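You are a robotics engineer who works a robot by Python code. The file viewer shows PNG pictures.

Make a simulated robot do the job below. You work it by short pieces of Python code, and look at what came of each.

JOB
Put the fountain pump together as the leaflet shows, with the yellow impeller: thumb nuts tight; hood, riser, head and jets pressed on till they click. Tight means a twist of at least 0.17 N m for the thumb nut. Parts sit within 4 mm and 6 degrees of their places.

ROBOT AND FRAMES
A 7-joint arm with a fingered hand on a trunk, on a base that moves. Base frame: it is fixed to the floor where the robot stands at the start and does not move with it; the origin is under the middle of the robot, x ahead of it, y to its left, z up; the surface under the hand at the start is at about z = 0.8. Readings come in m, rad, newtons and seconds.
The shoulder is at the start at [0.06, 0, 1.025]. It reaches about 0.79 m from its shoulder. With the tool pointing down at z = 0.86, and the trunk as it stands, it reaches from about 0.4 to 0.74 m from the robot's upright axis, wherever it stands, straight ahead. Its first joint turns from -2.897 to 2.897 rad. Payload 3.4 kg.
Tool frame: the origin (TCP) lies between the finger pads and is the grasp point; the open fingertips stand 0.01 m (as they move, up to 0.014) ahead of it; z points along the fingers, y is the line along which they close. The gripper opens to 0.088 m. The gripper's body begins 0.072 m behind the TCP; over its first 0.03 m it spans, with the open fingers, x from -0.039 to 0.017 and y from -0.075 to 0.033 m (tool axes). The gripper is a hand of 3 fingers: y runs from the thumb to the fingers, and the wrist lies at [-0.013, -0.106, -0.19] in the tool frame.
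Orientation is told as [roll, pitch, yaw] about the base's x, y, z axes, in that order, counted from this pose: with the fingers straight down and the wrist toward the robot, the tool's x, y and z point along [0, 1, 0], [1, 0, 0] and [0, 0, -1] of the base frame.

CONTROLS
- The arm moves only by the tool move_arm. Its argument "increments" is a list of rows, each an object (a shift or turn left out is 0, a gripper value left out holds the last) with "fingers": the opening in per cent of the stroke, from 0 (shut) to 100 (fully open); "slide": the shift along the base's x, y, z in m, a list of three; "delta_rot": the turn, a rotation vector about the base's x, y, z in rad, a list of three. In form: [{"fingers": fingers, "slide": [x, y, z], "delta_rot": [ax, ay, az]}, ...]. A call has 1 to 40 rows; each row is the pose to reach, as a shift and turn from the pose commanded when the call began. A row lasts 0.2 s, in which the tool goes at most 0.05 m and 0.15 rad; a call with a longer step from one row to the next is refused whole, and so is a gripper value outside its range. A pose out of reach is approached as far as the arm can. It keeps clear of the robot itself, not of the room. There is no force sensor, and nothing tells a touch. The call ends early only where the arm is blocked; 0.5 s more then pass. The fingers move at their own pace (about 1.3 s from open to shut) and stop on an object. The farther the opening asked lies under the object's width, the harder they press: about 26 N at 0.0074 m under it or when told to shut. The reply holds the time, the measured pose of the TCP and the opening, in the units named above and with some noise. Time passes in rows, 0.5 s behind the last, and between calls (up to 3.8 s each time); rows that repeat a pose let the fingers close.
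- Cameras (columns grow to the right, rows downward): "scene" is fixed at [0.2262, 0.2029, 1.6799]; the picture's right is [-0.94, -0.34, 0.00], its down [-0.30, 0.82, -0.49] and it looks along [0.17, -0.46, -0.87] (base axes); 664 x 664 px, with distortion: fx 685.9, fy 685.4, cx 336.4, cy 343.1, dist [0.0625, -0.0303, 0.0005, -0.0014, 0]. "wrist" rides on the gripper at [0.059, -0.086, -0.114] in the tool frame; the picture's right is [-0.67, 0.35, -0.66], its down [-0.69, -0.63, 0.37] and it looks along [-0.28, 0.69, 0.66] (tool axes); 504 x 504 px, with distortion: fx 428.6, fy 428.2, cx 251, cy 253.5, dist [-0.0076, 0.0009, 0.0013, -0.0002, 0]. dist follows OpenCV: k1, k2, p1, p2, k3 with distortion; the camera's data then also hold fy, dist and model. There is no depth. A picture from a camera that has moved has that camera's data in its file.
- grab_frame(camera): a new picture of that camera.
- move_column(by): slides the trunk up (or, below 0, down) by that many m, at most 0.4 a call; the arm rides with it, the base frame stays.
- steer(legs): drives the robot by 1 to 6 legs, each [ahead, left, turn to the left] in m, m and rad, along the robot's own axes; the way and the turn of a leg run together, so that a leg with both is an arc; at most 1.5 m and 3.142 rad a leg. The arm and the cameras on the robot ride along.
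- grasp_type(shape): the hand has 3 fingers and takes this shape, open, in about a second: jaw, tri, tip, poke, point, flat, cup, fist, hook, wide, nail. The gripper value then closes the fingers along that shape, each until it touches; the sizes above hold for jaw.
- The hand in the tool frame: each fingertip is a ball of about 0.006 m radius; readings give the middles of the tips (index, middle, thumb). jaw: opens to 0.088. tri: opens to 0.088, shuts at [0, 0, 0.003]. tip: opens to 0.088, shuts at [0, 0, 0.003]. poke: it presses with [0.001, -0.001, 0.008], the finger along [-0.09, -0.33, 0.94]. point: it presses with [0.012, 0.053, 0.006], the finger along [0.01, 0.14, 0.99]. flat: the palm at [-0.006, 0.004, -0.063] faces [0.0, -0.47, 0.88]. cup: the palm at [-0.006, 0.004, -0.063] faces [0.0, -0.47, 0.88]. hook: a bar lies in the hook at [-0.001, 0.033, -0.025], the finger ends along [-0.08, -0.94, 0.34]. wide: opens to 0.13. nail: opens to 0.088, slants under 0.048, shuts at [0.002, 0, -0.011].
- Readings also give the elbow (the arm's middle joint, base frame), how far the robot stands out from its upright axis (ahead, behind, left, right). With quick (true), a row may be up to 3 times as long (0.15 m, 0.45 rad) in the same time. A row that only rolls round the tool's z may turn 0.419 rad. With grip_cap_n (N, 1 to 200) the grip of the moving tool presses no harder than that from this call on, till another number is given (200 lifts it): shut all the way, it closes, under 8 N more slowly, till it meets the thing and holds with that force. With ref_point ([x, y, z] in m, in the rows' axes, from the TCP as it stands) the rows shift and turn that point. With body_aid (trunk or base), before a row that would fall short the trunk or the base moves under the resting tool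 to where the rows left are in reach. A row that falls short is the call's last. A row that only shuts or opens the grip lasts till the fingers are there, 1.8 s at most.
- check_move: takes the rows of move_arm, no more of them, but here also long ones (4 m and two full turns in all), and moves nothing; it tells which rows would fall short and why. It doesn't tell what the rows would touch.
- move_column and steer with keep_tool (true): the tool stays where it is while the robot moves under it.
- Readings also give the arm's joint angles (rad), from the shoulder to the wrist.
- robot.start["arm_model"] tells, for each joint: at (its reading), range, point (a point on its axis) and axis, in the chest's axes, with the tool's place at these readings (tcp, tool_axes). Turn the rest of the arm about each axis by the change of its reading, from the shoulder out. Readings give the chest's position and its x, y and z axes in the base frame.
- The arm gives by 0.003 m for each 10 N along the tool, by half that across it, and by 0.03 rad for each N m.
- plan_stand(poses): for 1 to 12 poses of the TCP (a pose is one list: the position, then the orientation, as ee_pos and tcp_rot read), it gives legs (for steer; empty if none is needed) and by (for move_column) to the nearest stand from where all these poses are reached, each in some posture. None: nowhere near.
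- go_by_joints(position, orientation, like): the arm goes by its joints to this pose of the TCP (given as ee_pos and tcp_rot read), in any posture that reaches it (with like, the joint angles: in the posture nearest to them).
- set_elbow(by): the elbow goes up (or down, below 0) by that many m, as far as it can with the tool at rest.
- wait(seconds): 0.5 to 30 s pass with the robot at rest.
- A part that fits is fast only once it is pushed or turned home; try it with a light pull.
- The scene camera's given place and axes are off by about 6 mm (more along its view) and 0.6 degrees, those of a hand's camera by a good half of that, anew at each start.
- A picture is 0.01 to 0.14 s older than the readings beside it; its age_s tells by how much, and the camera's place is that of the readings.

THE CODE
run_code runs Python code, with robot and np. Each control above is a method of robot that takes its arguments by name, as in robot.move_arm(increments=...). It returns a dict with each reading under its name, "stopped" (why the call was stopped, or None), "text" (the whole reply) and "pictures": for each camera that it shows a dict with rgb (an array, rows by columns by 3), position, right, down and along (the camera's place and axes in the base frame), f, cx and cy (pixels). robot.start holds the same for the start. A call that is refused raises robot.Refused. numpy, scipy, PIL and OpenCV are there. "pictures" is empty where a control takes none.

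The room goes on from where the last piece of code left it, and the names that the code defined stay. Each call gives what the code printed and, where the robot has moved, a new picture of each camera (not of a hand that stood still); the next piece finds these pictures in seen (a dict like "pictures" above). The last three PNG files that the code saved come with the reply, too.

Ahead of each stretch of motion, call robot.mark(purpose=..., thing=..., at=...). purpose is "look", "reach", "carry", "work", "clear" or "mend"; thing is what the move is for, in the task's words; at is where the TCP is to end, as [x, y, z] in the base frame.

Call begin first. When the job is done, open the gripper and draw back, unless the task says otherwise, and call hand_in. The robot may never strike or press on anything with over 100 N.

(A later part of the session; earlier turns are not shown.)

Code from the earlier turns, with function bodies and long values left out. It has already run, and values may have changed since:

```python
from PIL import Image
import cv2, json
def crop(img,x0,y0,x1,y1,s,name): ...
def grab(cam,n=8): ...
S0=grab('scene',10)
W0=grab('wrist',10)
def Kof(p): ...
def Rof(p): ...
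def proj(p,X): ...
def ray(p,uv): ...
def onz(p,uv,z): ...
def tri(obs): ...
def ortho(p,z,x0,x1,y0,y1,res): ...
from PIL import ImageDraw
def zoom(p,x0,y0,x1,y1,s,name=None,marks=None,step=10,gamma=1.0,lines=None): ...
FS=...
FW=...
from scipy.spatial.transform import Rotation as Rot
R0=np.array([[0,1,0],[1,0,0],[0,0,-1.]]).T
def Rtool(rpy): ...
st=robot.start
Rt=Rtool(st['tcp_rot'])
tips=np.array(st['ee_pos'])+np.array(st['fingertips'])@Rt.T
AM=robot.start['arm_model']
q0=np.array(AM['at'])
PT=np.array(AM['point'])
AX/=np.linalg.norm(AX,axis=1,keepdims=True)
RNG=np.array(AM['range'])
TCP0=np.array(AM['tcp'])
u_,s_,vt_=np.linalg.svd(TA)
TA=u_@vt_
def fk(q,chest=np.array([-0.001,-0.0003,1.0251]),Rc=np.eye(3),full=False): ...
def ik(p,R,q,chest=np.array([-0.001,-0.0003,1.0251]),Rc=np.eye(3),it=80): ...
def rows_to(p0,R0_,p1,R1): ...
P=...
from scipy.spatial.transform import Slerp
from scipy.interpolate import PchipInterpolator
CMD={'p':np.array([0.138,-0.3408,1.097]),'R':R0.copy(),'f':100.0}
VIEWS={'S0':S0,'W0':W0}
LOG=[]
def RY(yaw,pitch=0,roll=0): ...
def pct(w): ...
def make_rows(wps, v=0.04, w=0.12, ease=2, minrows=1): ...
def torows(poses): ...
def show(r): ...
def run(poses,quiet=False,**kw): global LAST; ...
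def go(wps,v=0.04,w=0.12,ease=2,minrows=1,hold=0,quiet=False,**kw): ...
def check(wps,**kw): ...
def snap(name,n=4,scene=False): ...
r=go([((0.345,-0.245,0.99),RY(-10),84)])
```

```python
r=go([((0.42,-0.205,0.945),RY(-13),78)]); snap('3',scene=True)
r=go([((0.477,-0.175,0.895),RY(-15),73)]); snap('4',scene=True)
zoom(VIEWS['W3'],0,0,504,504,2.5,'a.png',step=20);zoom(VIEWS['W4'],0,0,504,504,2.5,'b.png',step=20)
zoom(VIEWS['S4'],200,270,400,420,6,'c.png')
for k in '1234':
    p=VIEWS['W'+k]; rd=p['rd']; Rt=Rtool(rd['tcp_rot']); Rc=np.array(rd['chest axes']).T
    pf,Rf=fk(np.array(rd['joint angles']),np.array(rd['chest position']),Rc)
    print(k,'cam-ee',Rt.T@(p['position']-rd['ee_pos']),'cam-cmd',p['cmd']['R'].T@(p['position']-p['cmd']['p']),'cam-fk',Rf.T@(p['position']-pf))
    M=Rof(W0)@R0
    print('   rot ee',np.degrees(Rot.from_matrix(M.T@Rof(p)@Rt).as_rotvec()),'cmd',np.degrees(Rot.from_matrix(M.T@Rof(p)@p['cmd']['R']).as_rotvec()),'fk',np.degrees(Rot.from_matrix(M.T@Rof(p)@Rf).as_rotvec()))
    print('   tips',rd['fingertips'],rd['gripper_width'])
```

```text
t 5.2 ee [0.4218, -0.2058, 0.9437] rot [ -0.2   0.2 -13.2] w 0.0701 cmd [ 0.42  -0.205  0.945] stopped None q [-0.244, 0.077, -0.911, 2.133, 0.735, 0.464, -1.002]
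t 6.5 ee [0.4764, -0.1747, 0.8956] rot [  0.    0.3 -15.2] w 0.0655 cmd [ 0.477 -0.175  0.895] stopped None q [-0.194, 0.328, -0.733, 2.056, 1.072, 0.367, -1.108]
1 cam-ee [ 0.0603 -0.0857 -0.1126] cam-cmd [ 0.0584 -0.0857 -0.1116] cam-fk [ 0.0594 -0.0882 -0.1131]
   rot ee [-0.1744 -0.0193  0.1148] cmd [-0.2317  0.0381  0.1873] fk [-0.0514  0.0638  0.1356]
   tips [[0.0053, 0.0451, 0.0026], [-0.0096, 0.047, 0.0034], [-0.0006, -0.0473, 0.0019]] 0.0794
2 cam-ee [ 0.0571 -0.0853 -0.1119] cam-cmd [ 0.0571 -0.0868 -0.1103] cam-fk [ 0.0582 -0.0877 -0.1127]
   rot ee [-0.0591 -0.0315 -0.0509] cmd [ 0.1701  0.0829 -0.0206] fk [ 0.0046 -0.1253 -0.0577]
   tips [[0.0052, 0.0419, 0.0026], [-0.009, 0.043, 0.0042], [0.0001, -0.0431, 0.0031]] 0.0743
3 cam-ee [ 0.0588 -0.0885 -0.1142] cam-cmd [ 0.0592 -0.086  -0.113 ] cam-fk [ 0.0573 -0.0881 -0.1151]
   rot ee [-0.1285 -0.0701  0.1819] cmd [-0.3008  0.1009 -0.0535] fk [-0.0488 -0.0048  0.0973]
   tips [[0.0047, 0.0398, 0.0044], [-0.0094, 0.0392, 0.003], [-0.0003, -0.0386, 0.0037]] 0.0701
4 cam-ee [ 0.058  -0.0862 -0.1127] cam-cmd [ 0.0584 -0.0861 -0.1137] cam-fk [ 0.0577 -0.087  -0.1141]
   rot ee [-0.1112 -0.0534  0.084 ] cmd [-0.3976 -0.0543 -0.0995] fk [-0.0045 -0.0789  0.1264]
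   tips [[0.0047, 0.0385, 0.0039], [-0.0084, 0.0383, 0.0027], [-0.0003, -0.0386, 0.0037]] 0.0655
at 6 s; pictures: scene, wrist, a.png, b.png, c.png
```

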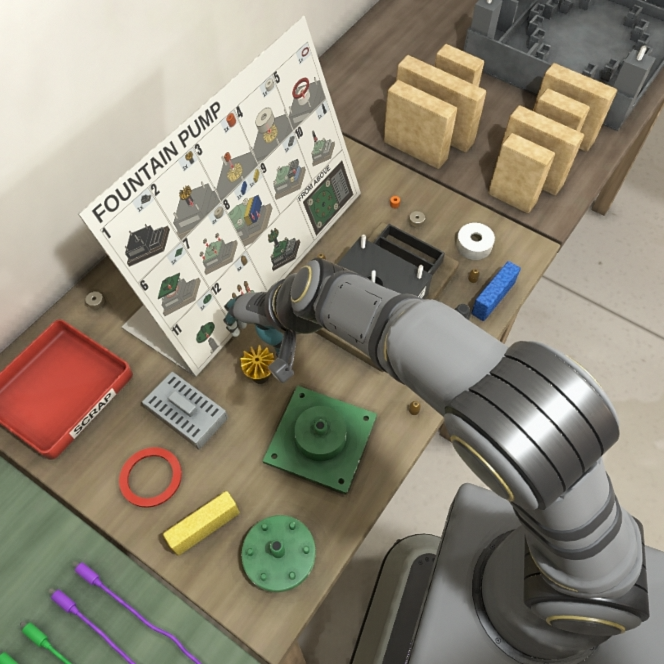

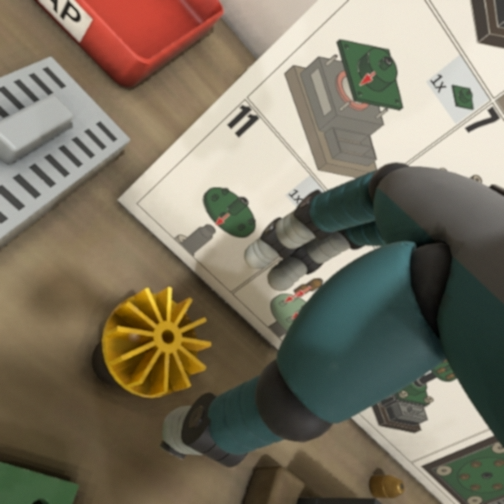

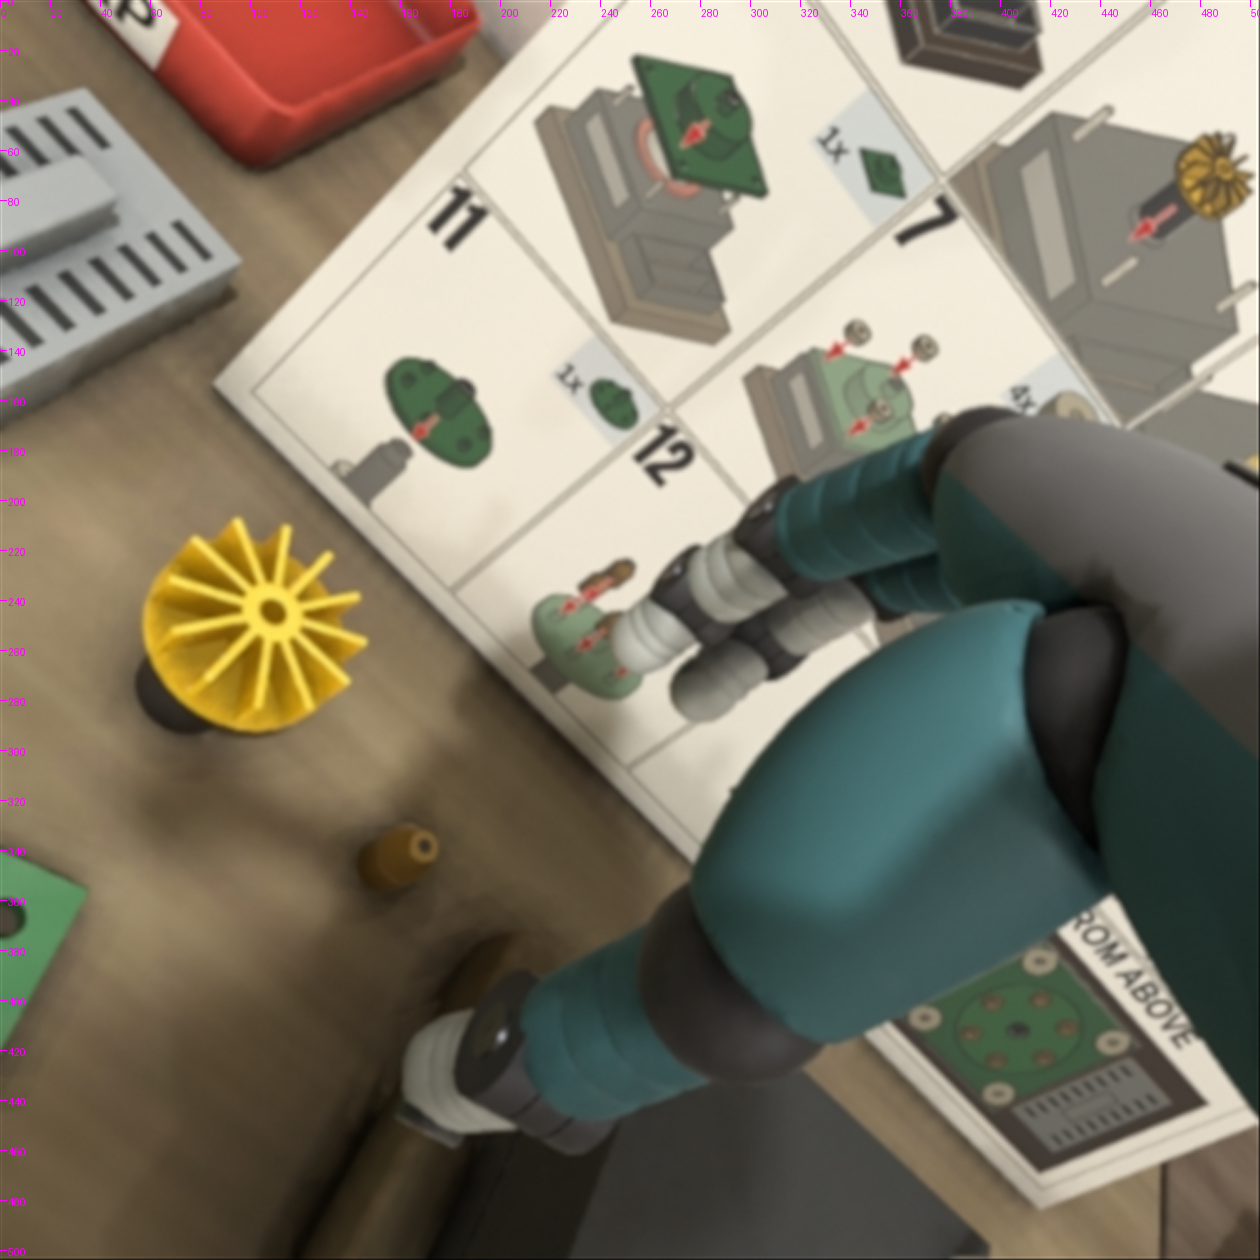

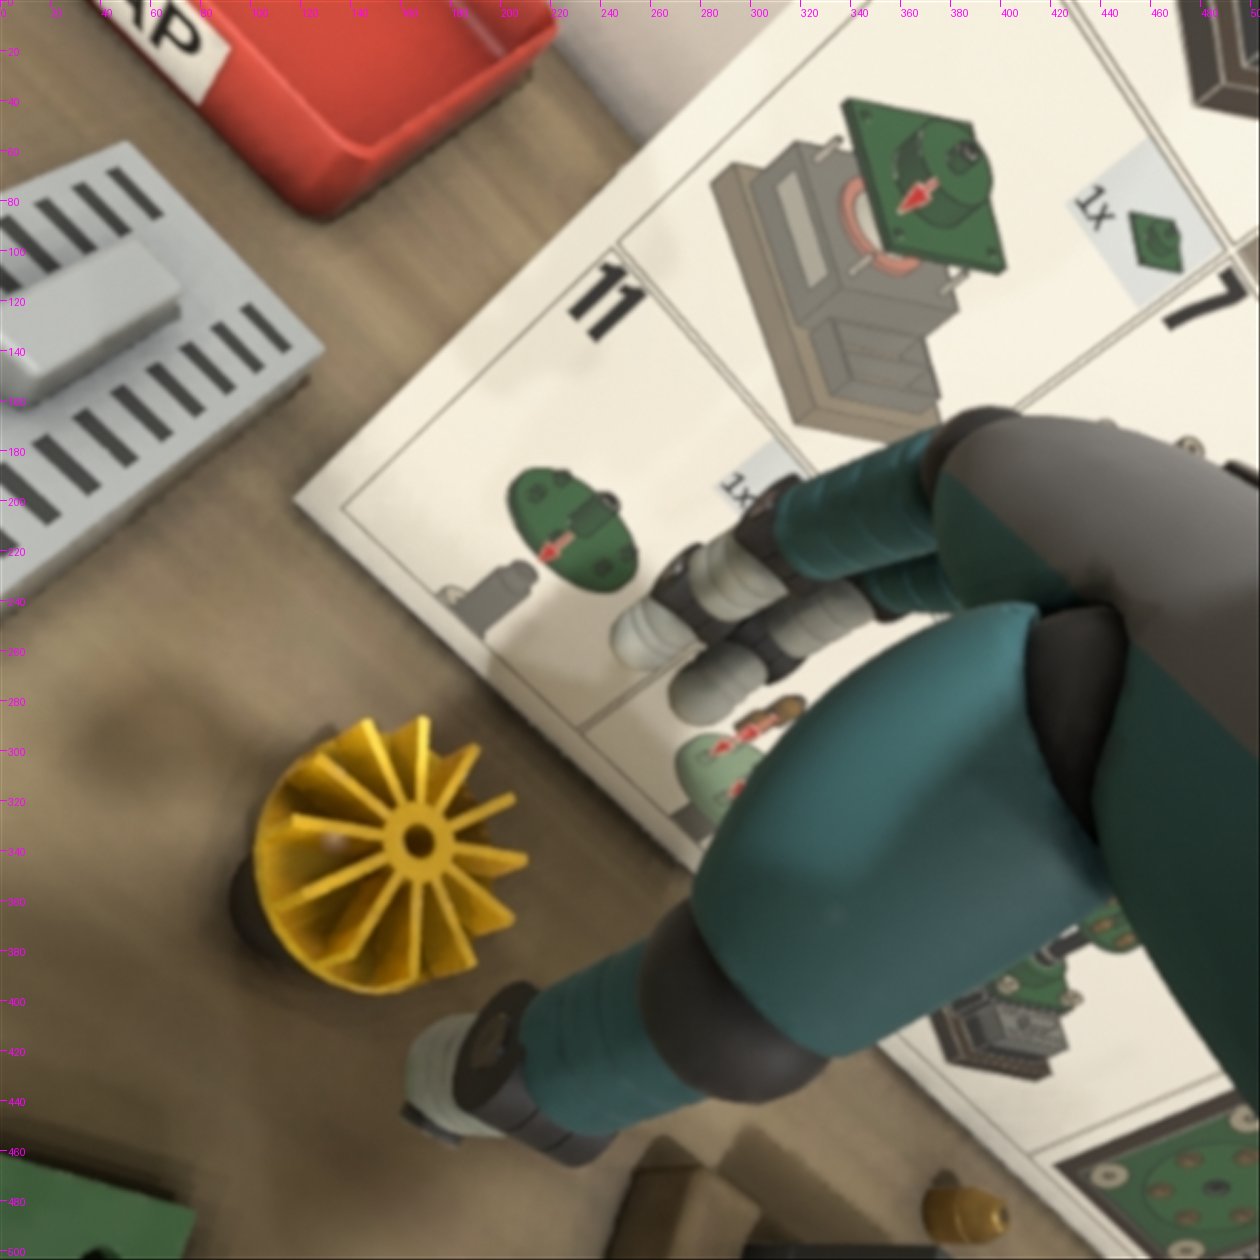

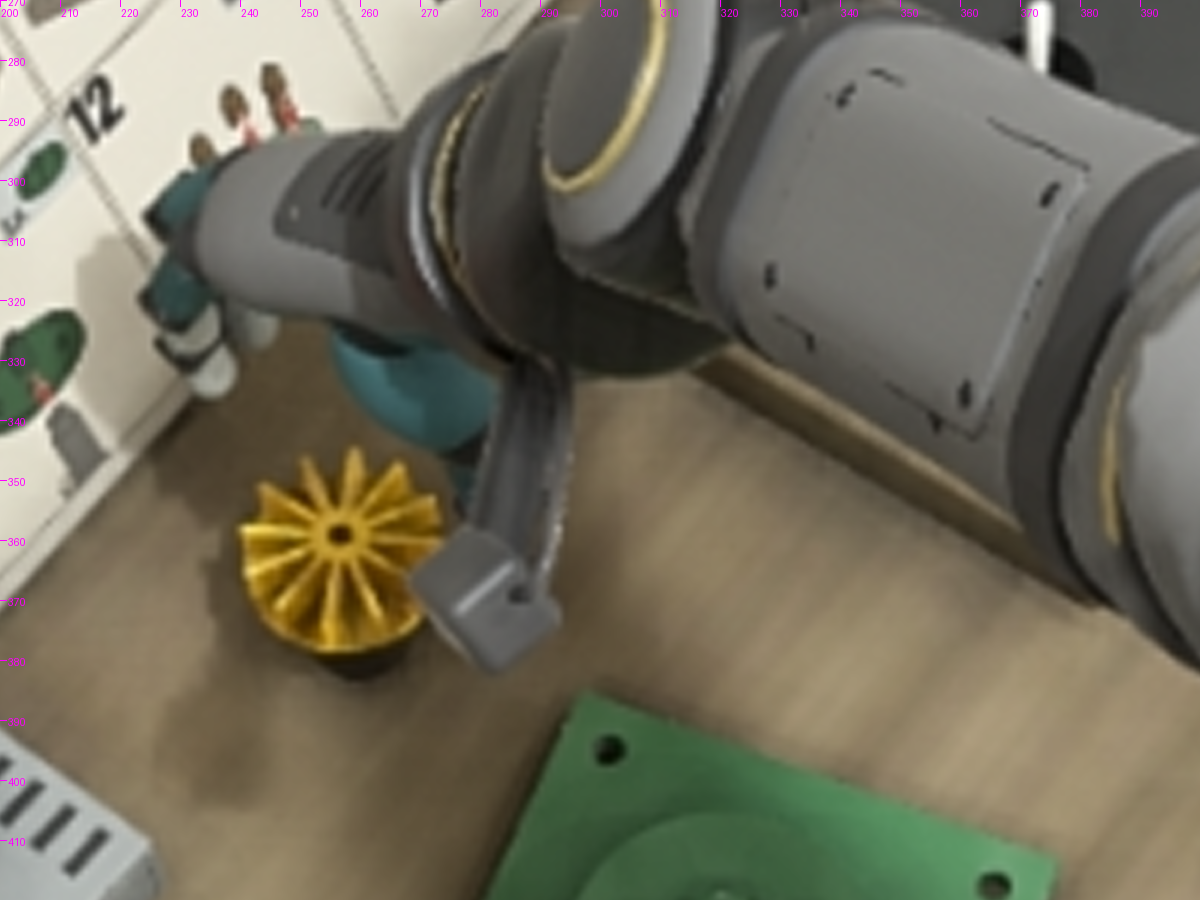

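```python
from scipy.optimize import least_squares
from scipy.ndimage import map_coordinates, gaussian_filter
def gray(p):
    if 'g' not in p: p['g']=p['rgbf']@np.array([0.3,0.59,0.11],np.float32) if 'rgbf' in p else p['rgb'].astype(np.float32)@np.array([0.3,0.59,0.11],np.float32)
    return p['g']
def samp(p,uv,ch=None):
    img=gray(p) if ch is None else p['rgbf'][:,:,ch]
    return map_coordinates(img,[uv[:,1],uv[:,0]],order=1,mode='nearest')
HANDMASK=np.zeros((504,504),np.uint8)
cv2.fillPoly(HANDMASK,[np.array([[504,180],[420,158],[370,155],[300,185],[238,232],[215,290],[250,310],[250,360],[190,385],[140,430],[140,480],[175,495],[250,485],[340,430],[440,370],[504,450]],np.int32)],1)
def patch(p,C,e1,e2,h,n):
    a=np.linspace(-h,h,n); A,B=np.meshgrid(a,a)
    uv=proj(p,C+A.reshape(-1,1)*e1+B.reshape(-1,1)*e2); N=p['rgb'].shape[0]
    if ((C-p['position'])@p['along'])<0.03 or uv.min()<2 or uv.max()>N-3: return None
    if N==504 and HANDMASK[uv[:,1].astype(int),uv[:,0].astype(int)].any(): return None
    return samp(p,uv).reshape(n,n).astype(np.float32)
def match(pref,p,C,e1,e2,h=0.012,res=0.0004,srch=0.008,thr=0.85,blur=0.0008):
    n=int(2*h/res)+1; res=2*h/(n-1); m=int(srch/res)
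    T=patch(pref,C,e1,e2,h,n); I=patch(p,C,e1,e2,h+m*res,n+2*m)
    if T is None or I is None or T.std()<8: return None
    T=gaussian_filter(T,blur/res); I=gaussian_filter(I,blur/res)
    cc=cv2.matchTemplate(I,T,cv2.TM_CCOEFF_NORMED); j,i=np.unravel_index(cc.argmax(),cc.shape)
    if cc.max()<thr or min(i,j)==0 or max(i,j)==2*m: return None
    g=np.array([cc[j,i+1]-cc[j,i-1],cc[j+1,i]-cc[j-1,i]])/2
    hxy=(cc[j+1,i+1]-cc[j+1,i-1]-cc[j-1,i+1]+cc[j-1,i-1])/4
    Hh=np.array([[cc[j,i+1]-2*cc[j,i]+cc[j,i-1],hxy],[hxy,cc[j+1,i]-2*cc[j,i]+cc[j-1,i]]])
    ev=np.linalg.eigvalsh(-Hh)
    if ev[0]<0.2*ev[1] or ev[0]<=0: return None
    d=-np.linalg.solve(Hh,g)+[i-m,j-m]
    return proj(p,C+d[0]*res*e1+d[1]*res*e2)[0]
# edge search along normals
def edges(p,uv,nrm,rad,pol=0,minmag=3):
    t=np.arange(-rad-1,rad+1.01,0.25); pts=uv[:,None,:]+t[None,:,None]*nrm[:,None,:]
    prof=np.stack([samp(p,pts.reshape(-1,2),c).reshape(len(uv),-1) for c in range(3)],-1)
    g=gaussian_filter(prof,(0,2.0,0),order=(0,1,0),mode='nearest')*4
    mag=np.linalg.norm(g,axis=2)/1.732
    if pol: mag=mag*(np.sign(g.sum(2))==pol)
    mg=mag[:,4:-4]; k=mg.argmax(1)+4; ii=np.arange(len(uv))
    a,b,c=mag[ii,k-1],mag[ii,k],mag[ii,k+1]; off=t[k]+0.25*0.5*(a-c)/np.minimum(a-2*b+c,-1e-6)
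    N=p['rgb'].shape[0]
    ok=(b>minmag)&(b>=a)&(b>=c)&(uv.min(1)>2)&(uv.max(1)<N-3)
    return uv+off[:,None]*nrm,ok,b
def circ(C,r,ang): return np.array(C)+r*np.c_[np.cos(ang),np.sin(ang),0*ang]
def fitcircle(p,C,r,pol=0,rad=2.0,arc=None,fixr=False,it=4):
    C=np.array(C,float); ang=np.linspace(0,2*np.pi,48,endpoint=False) if arc is None else np.radians(np.linspace(arc[0],arc[1],48))
    for k in range(it):
        uv=proj(p,circ(C,r,ang)); tg=proj(p,circ(C,r,ang+1e-3))-uv; nr=np.c_[tg[:,1],-tg[:,0]]; nr/=np.linalg.norm(nr,axis=1,keepdims=True)
        nr*=np.sign(((uv-proj(p,C))*nr).sum(1))[:,None]
        e,ok,m=edges(p,uv,nr,rad if k<it-1 else min(rad,1.5),pol)
        if ok.sum()<10: return None
        def f(x): return ((proj(p,circ([x[0],x[1],C[2]],r if fixr else x[2],ang))-e)*nr).sum(1)[ok]
        s=least_squares(f,[C[0],C[1],r],loss='soft_l1',f_scale=0.2,x_scale=1e-3); C[:2]=s.x[:2]; r=r if fixr else s.x[2]
    return dict(uv=proj(p,C)[0],C=C,r=r,rms=float(np.median(np.abs(s.fun))),n=int(ok.sum()))
OBS={}
def add(k,v,uv,sig=0.3): OBS.setdefault(k,{})[v]=(np.array(uv,float),sig)
PICK={'S0':FS,'W0':FW,
'W1':{'imp':(92.6,100.2),'covh1':(19.2,156.8),'jetA':(125.6,176.8),'leafBL':(90.8,68),'well':(189.2,286.8),'riser':(114,442),'hoodd':(101.2,38.4),'bFL':(84,271.5)},
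'W2':{'imp':(82.2,157.0),'jetA':(130.8,245.2),'leafBL':(72.4,100.2),'hoodd':(83.6,61.8),'bush':(358.8,473.4),'leafBR':(355.2,414.8),'bFL':(98.4,426.0),'jetB':(267.6,331)},
'W3':{'imp':(109.4,244.2),'jetA':(169.6,338.6),'leafBL':(85.0,153.4),'hoodd':(96.6,104.4),'leafBR':(416.8,484.4)},
'W4':{'imp':(167.8,336.6),'jetA':(400.8,486.2),'leafBL':(116.8,199.4),'hoodd':(130.4,139.6)}}
for v,d in PICK.items():
    for k,uv in d.items(): add(k,v,uv,0.7)
RAD={'imp':0.0028,'covh1':0.0037,'jetA':0.0013,'nutA':0.0028,'nutB':0.0028,'bush':0.0025}
for k in RAD:
    X,_=tri([(VIEWS[v],o[0]) for v,o in OBS[k].items()])
    for v,o in list(OBS[k].items()):
        if k=='jetA' and v in('S0','W0','W1','W4'): continue
        f=fitcircle(VIEWS[v],onz(VIEWS[v],o[0],X[2]),RAD[k],pol=1,rad=1.5)
        print(k,v,o[0],None if f is None else (f['uv'],round(f['r'],4),round(f['rms'],2),f['n']))
        if f and np.linalg.norm(f['uv']-o[0])<1.2 and k!='covh1': add(k,v,f['uv'],0.2)
BL=np.array([0.5616,-0.1405,0.8118]); BR=np.array([0.4542,-0.5395,0.8133]); TL=np.array([0.658,-0.1666,1.093])
e1=(BR-BL)/np.linalg.norm(BR-BL); e2=TL-BL; e2-=e1*(e2@e1); e2/=np.linalg.norm(e2)
cnt={}
for a in np.arange(0.02,0.41,0.015):
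    for b in np.arange(0.02,0.29,0.015):
        C=BL+a*e1+b*e2; k='L%d_%d'%(round(a*1000),round(b*1000)); o={}
        for ref in ['W2','W1','W0']:
            if patch(VIEWS[ref],C,e1,e2,0.012,9) is not None: break
        else: continue
        for v in ['S0','W0','W1','W2','W3','W4']:
            if v==ref: continue
            uv=match(VIEWS[ref],VIEWS[v],C,e1,e2,thr=0.9)
            if uv is not None: o[v]=uv
        if len(o)>=2:
            o[ref]=proj(VIEWS[ref],C)[0]
            for v in o: add(k,v,o[v],0.25); cnt[v]=cnt.get(v,0)+1
print(cnt)
```

```text
imp S0 [256.9 359. ] (array([256.6767, 359.1082]), np.float64(0.0028), 0.07, 48)
imp W0 [114.6  70.4] (array([114.5624,  70.5481]), np.float64(0.0026), 0.07, 48)
imp W1 [ 92.6 100.2] (array([ 92.251 , 100.2396]), np.float64(0.0026), 0.11, 48)
imp W2 [ 82.2 157. ] (array([ 82.1998, 156.968 ]), np.float64(0.0027), 0.06, 48)
imp W3 [109.4 244.2] (array([109.1546, 244.6239]), np.float64(0.0029), 0.04, 48)
imp W4 [167.8 336.6] (array([167.5698, 336.2862]), np.float64(0.0029), 0.04, 48)
covh1 S0 [301.6 394.9] (array([301.5006, 394.9793]), np.float64(0.0039), 0.06, 48)
covh1 W0 [ 56.3 107.8] (array([ 56.0639, 107.7911]), np.float64(0.0033), 0.07, 48)
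covh1 W1 [ 19.2 156.8] (array([ 19.0265, 156.7369]), np.float64(0.0035), 0.09, 48)
jetA W2 [130.8 245.2] (array([131.2617, 245.2431]), np.float64(0.0014), 0.14, 48)
jetA W3 [169.6 338.6] (array([169.7486, 338.2347]), np.float64(0.0013), 0.05, 48)
nutA S0 [427.8 370.6] (array([427.7605, 370.7673]), np.float64(0.0029), 0.08, 48)
nutA W0 [ 29.9 249.3] (array([ 29.8535, 249.3076]), np.float64(0.0028), 0.04, 48)
nutB S0 [416.9 216.6] (array([416.9573, 216.7586]), np.float64(0.0026), 0.05, 48)
nutB W0 [254.5 343.9] (array([254.4572, 344.1571]), np.float64(0.0025), 0.06, 48)
bush S0 [395.1 199.2] (array([394.99, 199.28]), np.float64(0.0027), 0.05, 48)
bush W0 [276.8 329.7] (array([276.7617, 329.6472]), np.float64(0.0026), 0.04, 48)
bush W2 [358.8 473.4] (array([358.6449, 472.913 ]), np.float64(0.0025), 0.08, 48)
{'S0': 144, 'W0': 133, 'W1': 132, 'W3': 36, 'W4': 5, 'W2': 91}
at 6 s; pictures: none, as the robot has not moved
```

```python
from scipy.sparse import lil_matrix
for v,p in VIEWS.items():
    if 'raw' not in p: p['raw']=(np.array(p['position']),Rof(p))
def setpose(p,pos,R): p['position']=pos; p['right'],p['down'],p['along']=R
def corr(raw,x):
    pos,R=raw; return pos+R.T@x[:3],Rot.from_rotvec(x[3:6]).as_matrix()@R
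CAL={'W':np.zeros(6),'S':np.zeros(6)}
def pj(p,pos,R,X):
    c=(X-pos)@R.T; x=c[:,0]/c[:,2]; y=c[:,1]/c[:,2]; k1,k2,p1,p2,k3=p['dist']; r2=x*x+y*y; d=1+k1*r2+k2*r2*r2
    return np.stack([p['f']*(x*d+2*p1*x*y+p2*(r2+2*x*x))+p['cx'],p['fy']*(y*d+p1*(r2+2*y*y)+2*p2*x*y)+p['cy']],1)
PTS={}
def BA(sp=1e-4,sr=1e-4,verbose=True,views=None):
    vs=[v for v in VIEWS if any(v in o for o in OBS.values()) and (views is None or v in views)]
    keys=[k for k,o in OBS.items() if sum(v in vs for v in o)>=2]
    X0=np.array([tri([(VIEWS[v],o[0]) for v,o in OBS[k].items() if v in vs])[0] for k in keys])
    ws=[v for v in vs if v[0]=='W']; nw=len(ws); n0=12+6*nw
    D={v:(np.array([i for i,k in enumerate(keys) if v in OBS[k]]),np.array([OBS[k][v][0] for k in keys if v in OBS[k]]),np.array([OBS[k][v][1] for k in keys if v in OBS[k]])) for v in vs}
    def pose(v,x):
        if v[0]=='S': return corr(VIEWS[v]['raw'],x[6:12])
        j=12+6*ws.index(v); return corr(corr(VIEWS[v]['raw'],x[:6]),x[j:j+6])
    pri=np.r_[[0.003]*3,[0.005]*3,[0.006]*3,[0.01]*3,np.tile([sp]*3+[sr]*3,nw)]
    def res(x,v):
        X=x[n0:].reshape(-1,3); i,uv,sg=D[v]; return (pj(VIEWS[v],*pose(v,x),X[i])-uv)/sg[:,None]
    x=np.r_[CAL['W'],CAL['S'],np.zeros(6*nw),X0.ravel()]
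    for it in range(12):
        Hm=np.zeros((len(x),len(x))); g=np.zeros(len(x)); Hm[np.arange(n0),np.arange(n0)]=1/pri**2; g[:n0]=x[:n0]/pri**2
        for v in vs:
            r0=res(x,v); i=D[v][0]
            if len(i)==0: continue
            wt=1/np.sqrt(1+(r0**2).sum(1)/4) if it>2 else np.ones(len(i))
            cols=list(range(6,12)) if v[0]=='S' else list(range(6))+list(range(12+6*ws.index(v),18+6*ws.index(v)))
            J=np.zeros((2*len(i),len(cols)+3*len(i)))
            for a,c in enumerate(cols):
                y=x.copy(); y[c]+=1e-6; J[:,a]=((res(y,v)-r0)/1e-6*wt[:,None]).ravel()
            for c in range(3):
                y=x.copy(); y[n0+c::3]+=1e-6; d=(res(y,v)-r0)/1e-6*wt[:,None]; m=np.arange(len(i))
                J[2*m,len(cols)+3*m+c]=d[:,0]; J[2*m+1,len(cols)+3*m+c]=d[:,1]
            idx=np.r_[cols,(n0+3*i[:,None]+np.arange(3)).ravel()].astype(int)
            Hm[np.ix_(idx,idx)]+=J.T@J; g[idx]+=J.T@(r0*wt[:,None]).ravel()
        x=x-np.linalg.solve(Hm+1e-3*np.eye(len(x)),g)
    sd=np.sqrt(np.diag(np.linalg.inv(Hm)))
    CAL['W'],CAL['S']=x[:6],x[6:12]
    for v in VIEWS:
        setpose(VIEWS[v],*(pose(v,x) if v in vs else corr(VIEWS[v]['raw'],CAL[v[0]])))
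    for i,k in enumerate(keys): PTS[k]=x[n0+3*i:n0+3*i+3]
    if verbose:
        print('W',x[:6],'sd',sd[:6]); print('S',x[6:12],'sd',sd[6:12])
        for v in vs:
            e=np.linalg.norm(res(x,v)*D[v][2][:,None],axis=1); print(v,len(e),'med px',np.round(np.median(e),2),'max',np.round(e.max(),2),'' if v[0]=='S' else 1000*x[12+6*ws.index(v):18+6*ws.index(v)])
BA(1e-5,1e-5)
for k in ['imp','shaft','well','leafBL','nutA','bush']: print(k,PTS[k])
BA(1e-3,2e-3)
for k in ['imp','shaft','well','leafBL','nutA','bush']: print(k,PTS[k])
```

```text
W [-0.001   0.0219 -0.0146 -0.0125  0.0132 -0.0013] sd [0.0024 0.0023 0.0022 0.001  0.0014 0.0014]
S [ 0.0268 -0.0103 -0.006   0.0205  0.0079  0.0203] sd [0.0029 0.0028 0.0029 0.0019 0.0018 0.0014]
S0 170 med px 0.1 max 3.58 
W0 158 med px 0.25 max 1.81 [-0.0153 -0.0099 -0.0003 -0.0055  0.0084  0.0032]
W1 140 med px 1.43 max 2.26 [ 0.032   0.0175  0.0033  0.0081 -0.0143 -0.0055]
W2 99 med px 0.14 max 1.5 [-0.0125 -0.0044 -0.0036 -0.0018  0.0046  0.0017]
W3 41 med px 0.1 max 1.39 [-0.0069 -0.0039  0.0003 -0.0011  0.002   0.0006]
W4 9 med px 1.4 max 171.23 [ 0.0027  0.001   0.0001  0.0002 -0.0006 -0.    ]
imp [ 0.4585 -0.1713  0.852 ]
shaft [ 0.3482 -0.332   0.9047]
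well [ 0.3479 -0.3304  0.8741]
leafBL [ 0.541  -0.1352  0.8079]
nutA [ 0.2342 -0.2584  0.8155]
bush [ 0.3817 -0.5448  0.8083]
W [ 0.0005  0.001   0.0008 -0.     -0.0004 -0.0015] sd [0.0027 0.0026 0.0026 0.0028 0.0033 0.0035]
S [-0.0023  0.002  -0.0037  0.0018  0.0012  0.0072] sd [0.0034 0.0035 0.0035 0.0038 0.0029 0.003 ]
S0 170 med px 0.05 max 2.42 
W0 158 med px 0.06 max 1.31 [-0.5318 -0.4552  0.2198  0.2646 -0.3903  0.7587]
W1 140 med px 0.04 max 0.93 [ 0.7991  0.6996 -0.0629  0.2091 -0.6872 -2.1711]
W2 99 med px 0.04 max 1.26 [ 0.0398 -0.079  -0.4537  0.2444  1.4472  0.9675]
W3 41 med px 0.06 max 0.87 [-0.4566 -0.2522  1.0948 -0.7997  0.6786  0.0334]
W4 9 med px 0.12 max 174.53 [ 0.2097  0.2016 -0.7088  0.0814 -1.1139  0.1687]
imp [ 0.4829 -0.1725  0.8508]
shaft [ 0.3707 -0.3305  0.9052]
well [ 0.3704 -0.3299  0.8752]
leafBL [ 0.5675 -0.1382  0.8045]
nutA [ 0.2591 -0.2571  0.8142]
bush [ 0.4012 -0.5441  0.8125]
at 6 s; pictures: none, as the robot has not moved
```

```python
OBS['jetB']['W4']=OBS['jetA'].pop('W4')
BA(7e-4,1.5e-3)
EZ=np.array([0,0,1.])
# primitives return (points, tangents)
def c_circle(p,C,r,side='all',n=40,ax=EZ,span=80):
    C=np.array(C,float); ax=ax/np.linalg.norm(ax); d=p['position']-C; a=d-ax*(d@ax); a/=np.linalg.norm(a); b=np.cross(ax,a)
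    t=np.linspace(0,2*np.pi,n,endpoint=False) if side=='all' else np.radians(np.linspace(-span,span,n))+(0 if side=='near' else np.pi)
    return C+r*(np.outer(np.cos(t),a)+np.outer(np.sin(t),b)),np.outer(-np.sin(t),a)+np.outer(np.cos(t),b)
def c_line(A,B,n=20,m=0.08):
    A=np.array(A,float);B=np.array(B,float); t=np.linspace(m,1-m,n); return A+np.outer(t,B-A),np.tile((B-A)/np.linalg.norm(B-A),(n,1))
def c_cyl(p,A,B,r,n=10,m=0.1):
    A=np.array(A,float);B=np.array(B,float); ax=(B-A)/np.linalg.norm(B-A); d=p['position']-A; a=d-ax*(d@ax); D=np.linalg.norm(a); a/=D; b=np.cross(ax,a)
    c=r/D; s=np.sqrt(1-c*c); o=[c_line(A+r*(c*a+k*s*b),B+r*(c*a+k*s*b),n,m) for k in(-1,1)]
    return np.r_[o[0][0],o[1][0]],np.r_[o[0][1],o[1][1]]
def cat(L): return np.concatenate([a for a,b in L]),np.concatenate([b for a,b in L])
def handmask(p):
    return p.get('mask',HANDMASK if p['rgb'].shape[0]==504 else None)
def find(p,P,T,rad,minmag=2.5):
    uv=proj(p,P); tg=proj(p,P+1e-4*T)-uv; nr=np.c_[tg[:,1],-tg[:,0]]; nr/=np.linalg.norm(nr,axis=1,keepdims=True)
    e,ok,m=edges(p,uv,nr,rad,0,minmag); N=p['rgb'].shape[0]
    ok&=((P-p['position'])@p['along'])>0.02
    M=handmask(p)
    if M is not None:
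        c=np.clip(uv,0,N-1).astype(int); ok&=M[c[:,1],c[:,0]]==0
    return e,nr,ok
def fit(model,x0,views,free=None,rads=(4,3,2,1.5),prior=None,verbose=True,minmag=2.5):
    x=dict(x0); free=list(x0) if free is None else free
    for rad in rads:
        Dd=[(VIEWS[v],)+find(VIEWS[v],*cat(model(VIEWS[v],x)),rad,minmag) for v in views]
        def f(y):
            z=dict(x); z.update(zip(free,y))
            o=[(((proj(p,cat(model(p,z))[0])-e)*nr).sum(1))[ok] for p,e,nr,ok in Dd]
            if prior: o.append(np.array([0.3*(z[k]-m)/s for k,(m,s) in prior.items()]))
            return np.concatenate(o)
        s=least_squares(f,[x[k] for k in free],loss='cauchy',f_scale=0.4 if rad<2.5 else 1.0,x_scale=1e-3,diff_step=None); x.update(zip(free,s.x))
    if verbose:
        try: sd=0.3*np.sqrt(np.diag(np.linalg.inv(s.jac.T@s.jac)))
        except: sd=np.zeros(len(free))
        print({k:(round(float(x[k]),4),round(float(q),4)) for k,q in zip(free,sd)},'n',len(s.fun),'med',round(float(np.median(np.abs(s.fun))),2))
    return x
def overlay(items,name,size=420,cols=3,gamma=0.8,pad=14):
    tiles=[]
    for v,model,x in items:
        p=VIEWS[v]; uv=proj(p,cat(model(p,x))[0]); N=p['rgb'].shape[0]; uvc=np.clip(uv,0,N)
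        c=(uvc.min(0)+uvc.max(0))/2; h=(uvc.max(0)-uvc.min(0)).max()/2+pad; s=size/(2*h)
        im=zoom(p,c[0]-h,c[1]-h,c[0]+h,c[1]+h,s,step=0,gamma=gamma); d=ImageDraw.Draw(im)
        for u,w in uv: a,b=(u-c[0]+h)*s,(w-c[1]+h)*s; d.ellipse([a-1,b-1,a+1,b+1],fill=(255,0,255))
        d.text((3,3),v,fill=(0,255,0)); tiles.append(im)
    cols=min(cols,len(tiles)); o=Image.new('RGB',(size*cols,size*int(np.ceil(len(tiles)/cols))))
    for i,t in enumerate(tiles): o.paste(t,(size*(i%cols),size*(i//cols)))
    o.save(name)
def m_imp(p,x):
    c=np.array([x['x'],x['y'],0]); 
    return [c_circle(p,c+EZ*x['zt'],x['rb']),c_circle(p,c+EZ*x['zd'],x['rd'],'near',span=70),c_circle(p,c+EZ*x['z0'],x['rm'],'near',span=50)]
X=PTS['imp']; print(X)
IMP=fit(m_imp,dict(x=X[0],y=X[1],zt=X[2],rb=0.0029,zd=X[2]-0.017,rd=0.0225,z0=X[2]-0.046,rm=0.011),['S0','W0','W1','W2','W3','W4'])
overlay([(v,m_imp,IMP) for v in ['S0','W0','W1','W2','W3','W4']],'a.png')
def frame2(x):
    c,s=np.cos(x['a']),np.sin(x['a']); return lambda u,v,z: np.array([x['x']+c*u-s*v,x['y']+s*u+c*v,z])
def m_base(p,x):
    F=frame2(x); h=x['h']; z=x['z']; s=x['s']
    cs=[F(h,h,z),F(h,-h,z),F(-h,-h,z),F(-h,h,z)]
    L=[c_line(cs[i],cs[(i+1)%4],30) for i in range(4)]+[c_circle(p,F(0,0,z),x['rw']),c_cyl(p,F(0,0,z),F(0,0,x['zs']-0.003),x['rs']),c_circle(p,F(0,0,x['zs']),x['rs']*0.7,'far',8,span=40)]
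    for a,b in[(1,1),(1,-1),(-1,-1),(-1,1)]:
        L+=[c_cyl(p,F(a*s,b*s,z),F(a*s,b*s,x['zu']-0.003),x['ru']),c_circle(p,F(a*s,b*s,z),x['ru'],'near',8,span=50),c_circle(p,F(a*s,b*s,x['zu']),x['ru']*0.7,'far',8,span=40)]
    return L
X=PTS['well']
BASE=fit(m_base,dict(x=X[0],y=X[1],z=X[2],a=np.radians(-14.3),h=0.06,s=0.0473,rw=0.0125,rs=0.0024,zs=X[2]+0.032,ru=0.003,zu=X[2]+0.026),['S0','W0','W1','W2'],rads=(3,2,1.5,1.5))
overlay([(v,m_base,BASE) for v in ['S0','W0','W1','W2']],'b.png',size=650,cols=2)
```

```text
W [ 0.0005  0.0011  0.0008  0.0001 -0.0003 -0.0014] sd [0.0027 0.0025 0.0025 0.0024 0.003  0.0034]
S [-0.0023  0.0021 -0.0038  0.0018  0.0011  0.0074] sd [0.0033 0.0035 0.0033 0.0037 0.0025 0.0027]
S0 170 med px 0.06 max 2.43 
W0 158 med px 0.06 max 1.31 [-0.4308 -0.3939  0.173   0.1144 -0.3262  0.8961]
W1 140 med px 0.04 max 0.94 [ 0.781   0.6353 -0.1193  0.3044 -0.786  -2.0889]
W2 99 med px 0.04 max 1.28 [-0.0697 -0.0441 -0.4526  0.0878  1.1508  1.0042]
W3 41 med px 0.06 max 0.86 [-0.4779 -0.3252  1.061  -0.5809  0.6676  0.1365]
W4 9 med px 0.14 max 0.52 [ 0.2273  0.1874 -0.6199  0.0843 -0.7332 -0.0749]
[ 0.4829 -0.1725  0.8507]
{'x': (0.4828, 0.0), 'y': (-0.1725, 0.0), 'zt': (0.8508, 0.0001), 'rb': (0.0029, 0.0), 'zd': (0.8363, 0.0001), 'rd': (0.0228, 0.0), 'z0': (0.8003, 0.0001), 'rm': (0.0124, 0.0001)} n 715 med 0.09
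{'x': (0.3702, 0.0), 'y': (-0.3303, 0.0), 'z': (0.875, 0.0001), 'a': (-0.2414, 0.0004), 'h': (0.0619, 0.0), 's': (0.0479, 0.0), 'rw': (0.0141, 0.0), 'rs': (0.0028, 0.0), 'zs': (0.9068, 0.0001), 'ru': (0.003, 0.0), 'zu': (0.9015, 0.0001)} n 995 med 0.21
at 6 s; pictures: a.png, b.png
```

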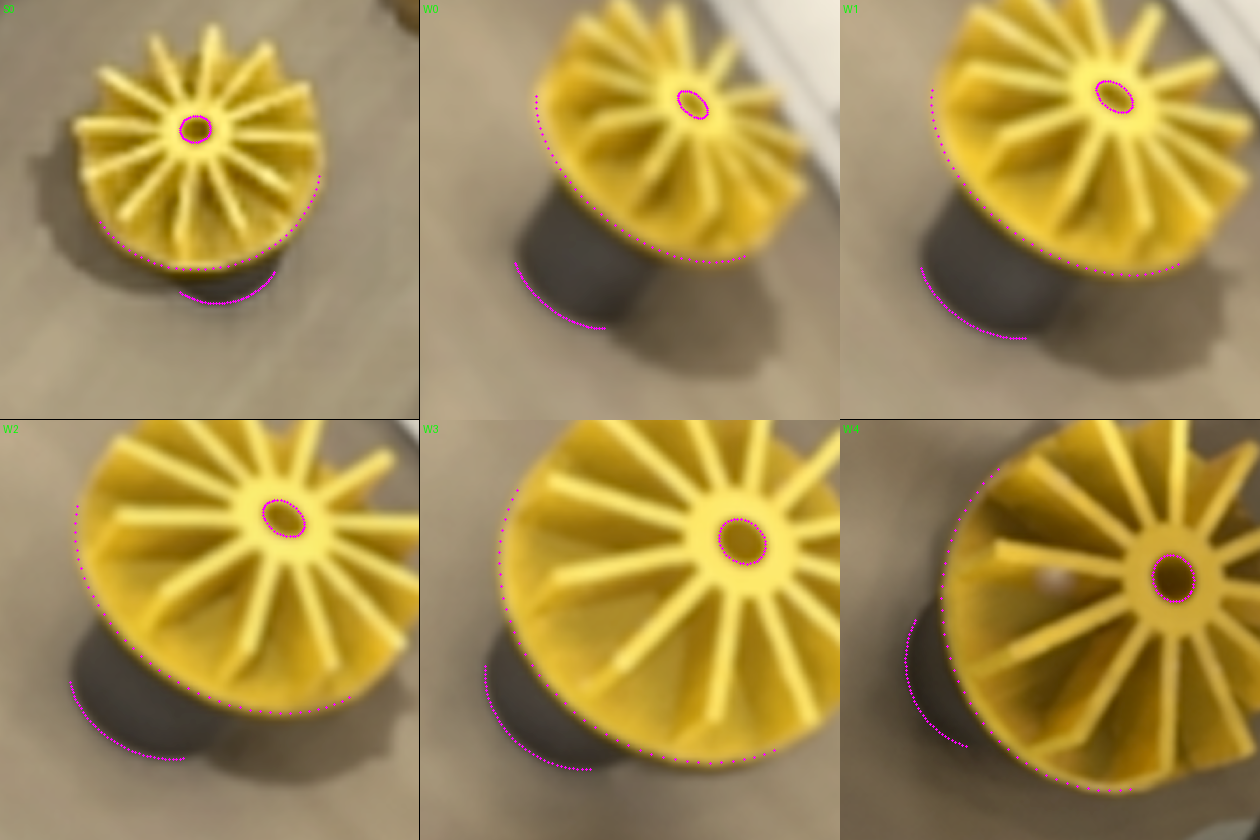

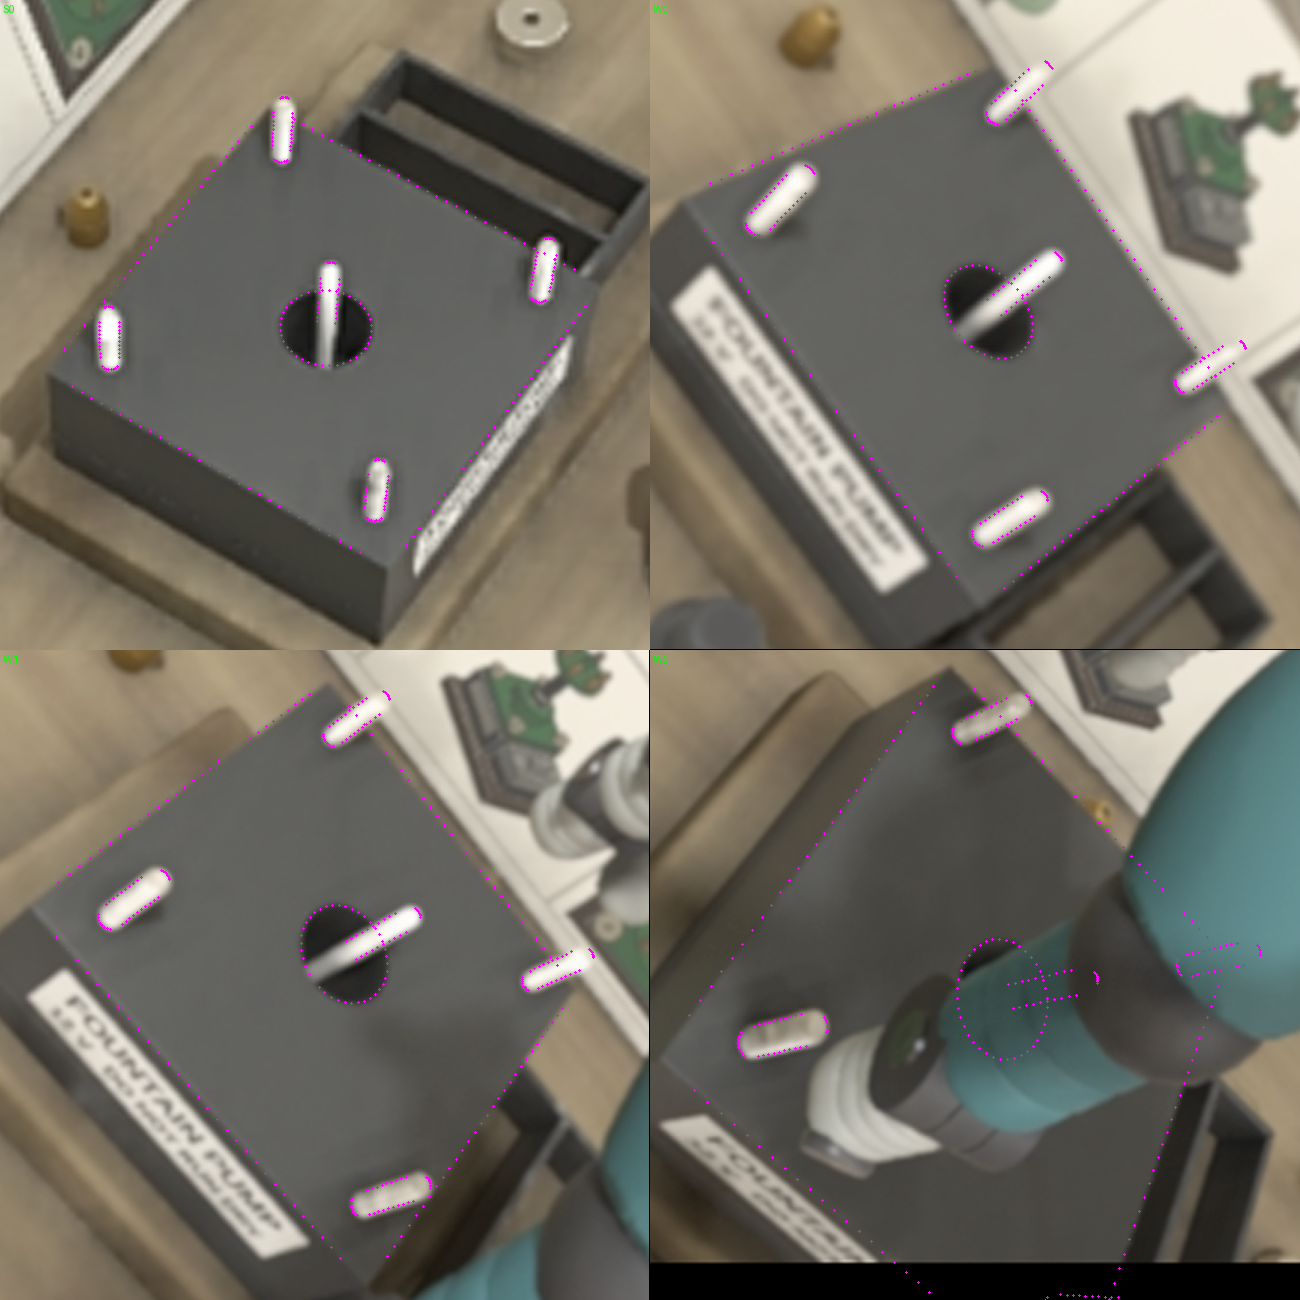

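```python
# nominal mount (camera in tool) from all readings
def mount_est():
    ps=[];Rs=[]
    for v,p in VIEWS.items():
        if v[0]=='W':
            rd=p.get('rd',st); Rt=Rtool(rd['tcp_rot']); ps.append(Rt.T@(p['raw'][0]-rd['ee_pos'])); Rs.append(p['raw'][1]@Rt)
    return np.mean(ps,0),Rot.from_matrix(np.array(Rs)).mean().as_matrix()
W0['rd']={k:v for k,v in st.items() if k!='pictures'}; S0['rd']=W0['rd']; S0['w']='W0'
MP,MR=mount_est(); print(MP,MR)
MP=np.array([0.0586,-0.0862,-0.1135])
def toolpose(p):
    # true tool pose from a localized wrist view
    pos,R=corr((MP,MR),CAL['W']); Rt=Rof(p).T@R
    return p['position']-Rt@pos,Rt
def c_sphere(p,C,r,d,n=14,span=75):
    v=C-p['position']; v/=np.linalg.norm(v); a=d-v*(d@v); a/=np.linalg.norm(a); b=np.cross(v,a); t=np.radians(np.linspace(-span,span,n))
    return C+r*(np.outer(np.cos(t),a)+np.outer(np.sin(t),b)),np.outer(-np.sin(t),a)+np.outer(np.cos(t),b)
def m_tips(p,x):
    w=VIEWS[p['w']] if 'w' in p else p; t,Rt=toolpose(w); o=np.array([x['dx'],x['dy'],x['dz']])
    return [c_sphere(p,t+Rt@(np.array(f)+o),x['r'],Rt@np.array([0,-np.sign(f[1])*0.5,1])) for f in w['rd']['fingertips']]
x0=dict(dx=0,dy=0,dz=0,r=0.006)
overlay([(v,m_tips,x0) for v in ['S0','S1','S2','S3','S4','W0','W1','W2','W4']],'a.png',size=480,pad=18)
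for v in ['W1','W2','W3','W4']: t,Rt=toolpose(VIEWS[v]); print(v,t,t-VIEWS[v]['cmd']['p'],np.degrees(Rot.from_matrix(Rt@VIEWS[v]['cmd']['R'].T).as_rotvec()))
```

```text
[ 0.0582 -0.0865 -0.113 ] [[-0.6707  0.348  -0.655 ]
 [-0.6848 -0.6299  0.3665]
 [-0.2851  0.6943  0.6608]]
W1 [ 0.25   -0.2913  1.0384] [-0.     -0.0013 -0.0016] [-0.0398  0.0875 -0.0085]
W2 [ 0.3441 -0.2465  0.9875] [-0.0009 -0.0015 -0.0025] [-0.1734 -0.1724 -0.0506]
W3 [ 0.4205 -0.2047  0.9434] [ 0.0005  0.0003 -0.0016] [-0.0776  0.2357 -0.1012]
W4 [ 0.4757 -0.1754  0.8953] [-0.0013 -0.0004  0.0003] [ 0.0434  0.2745 -0.2096]
at 6 s; pictures: a.png
```

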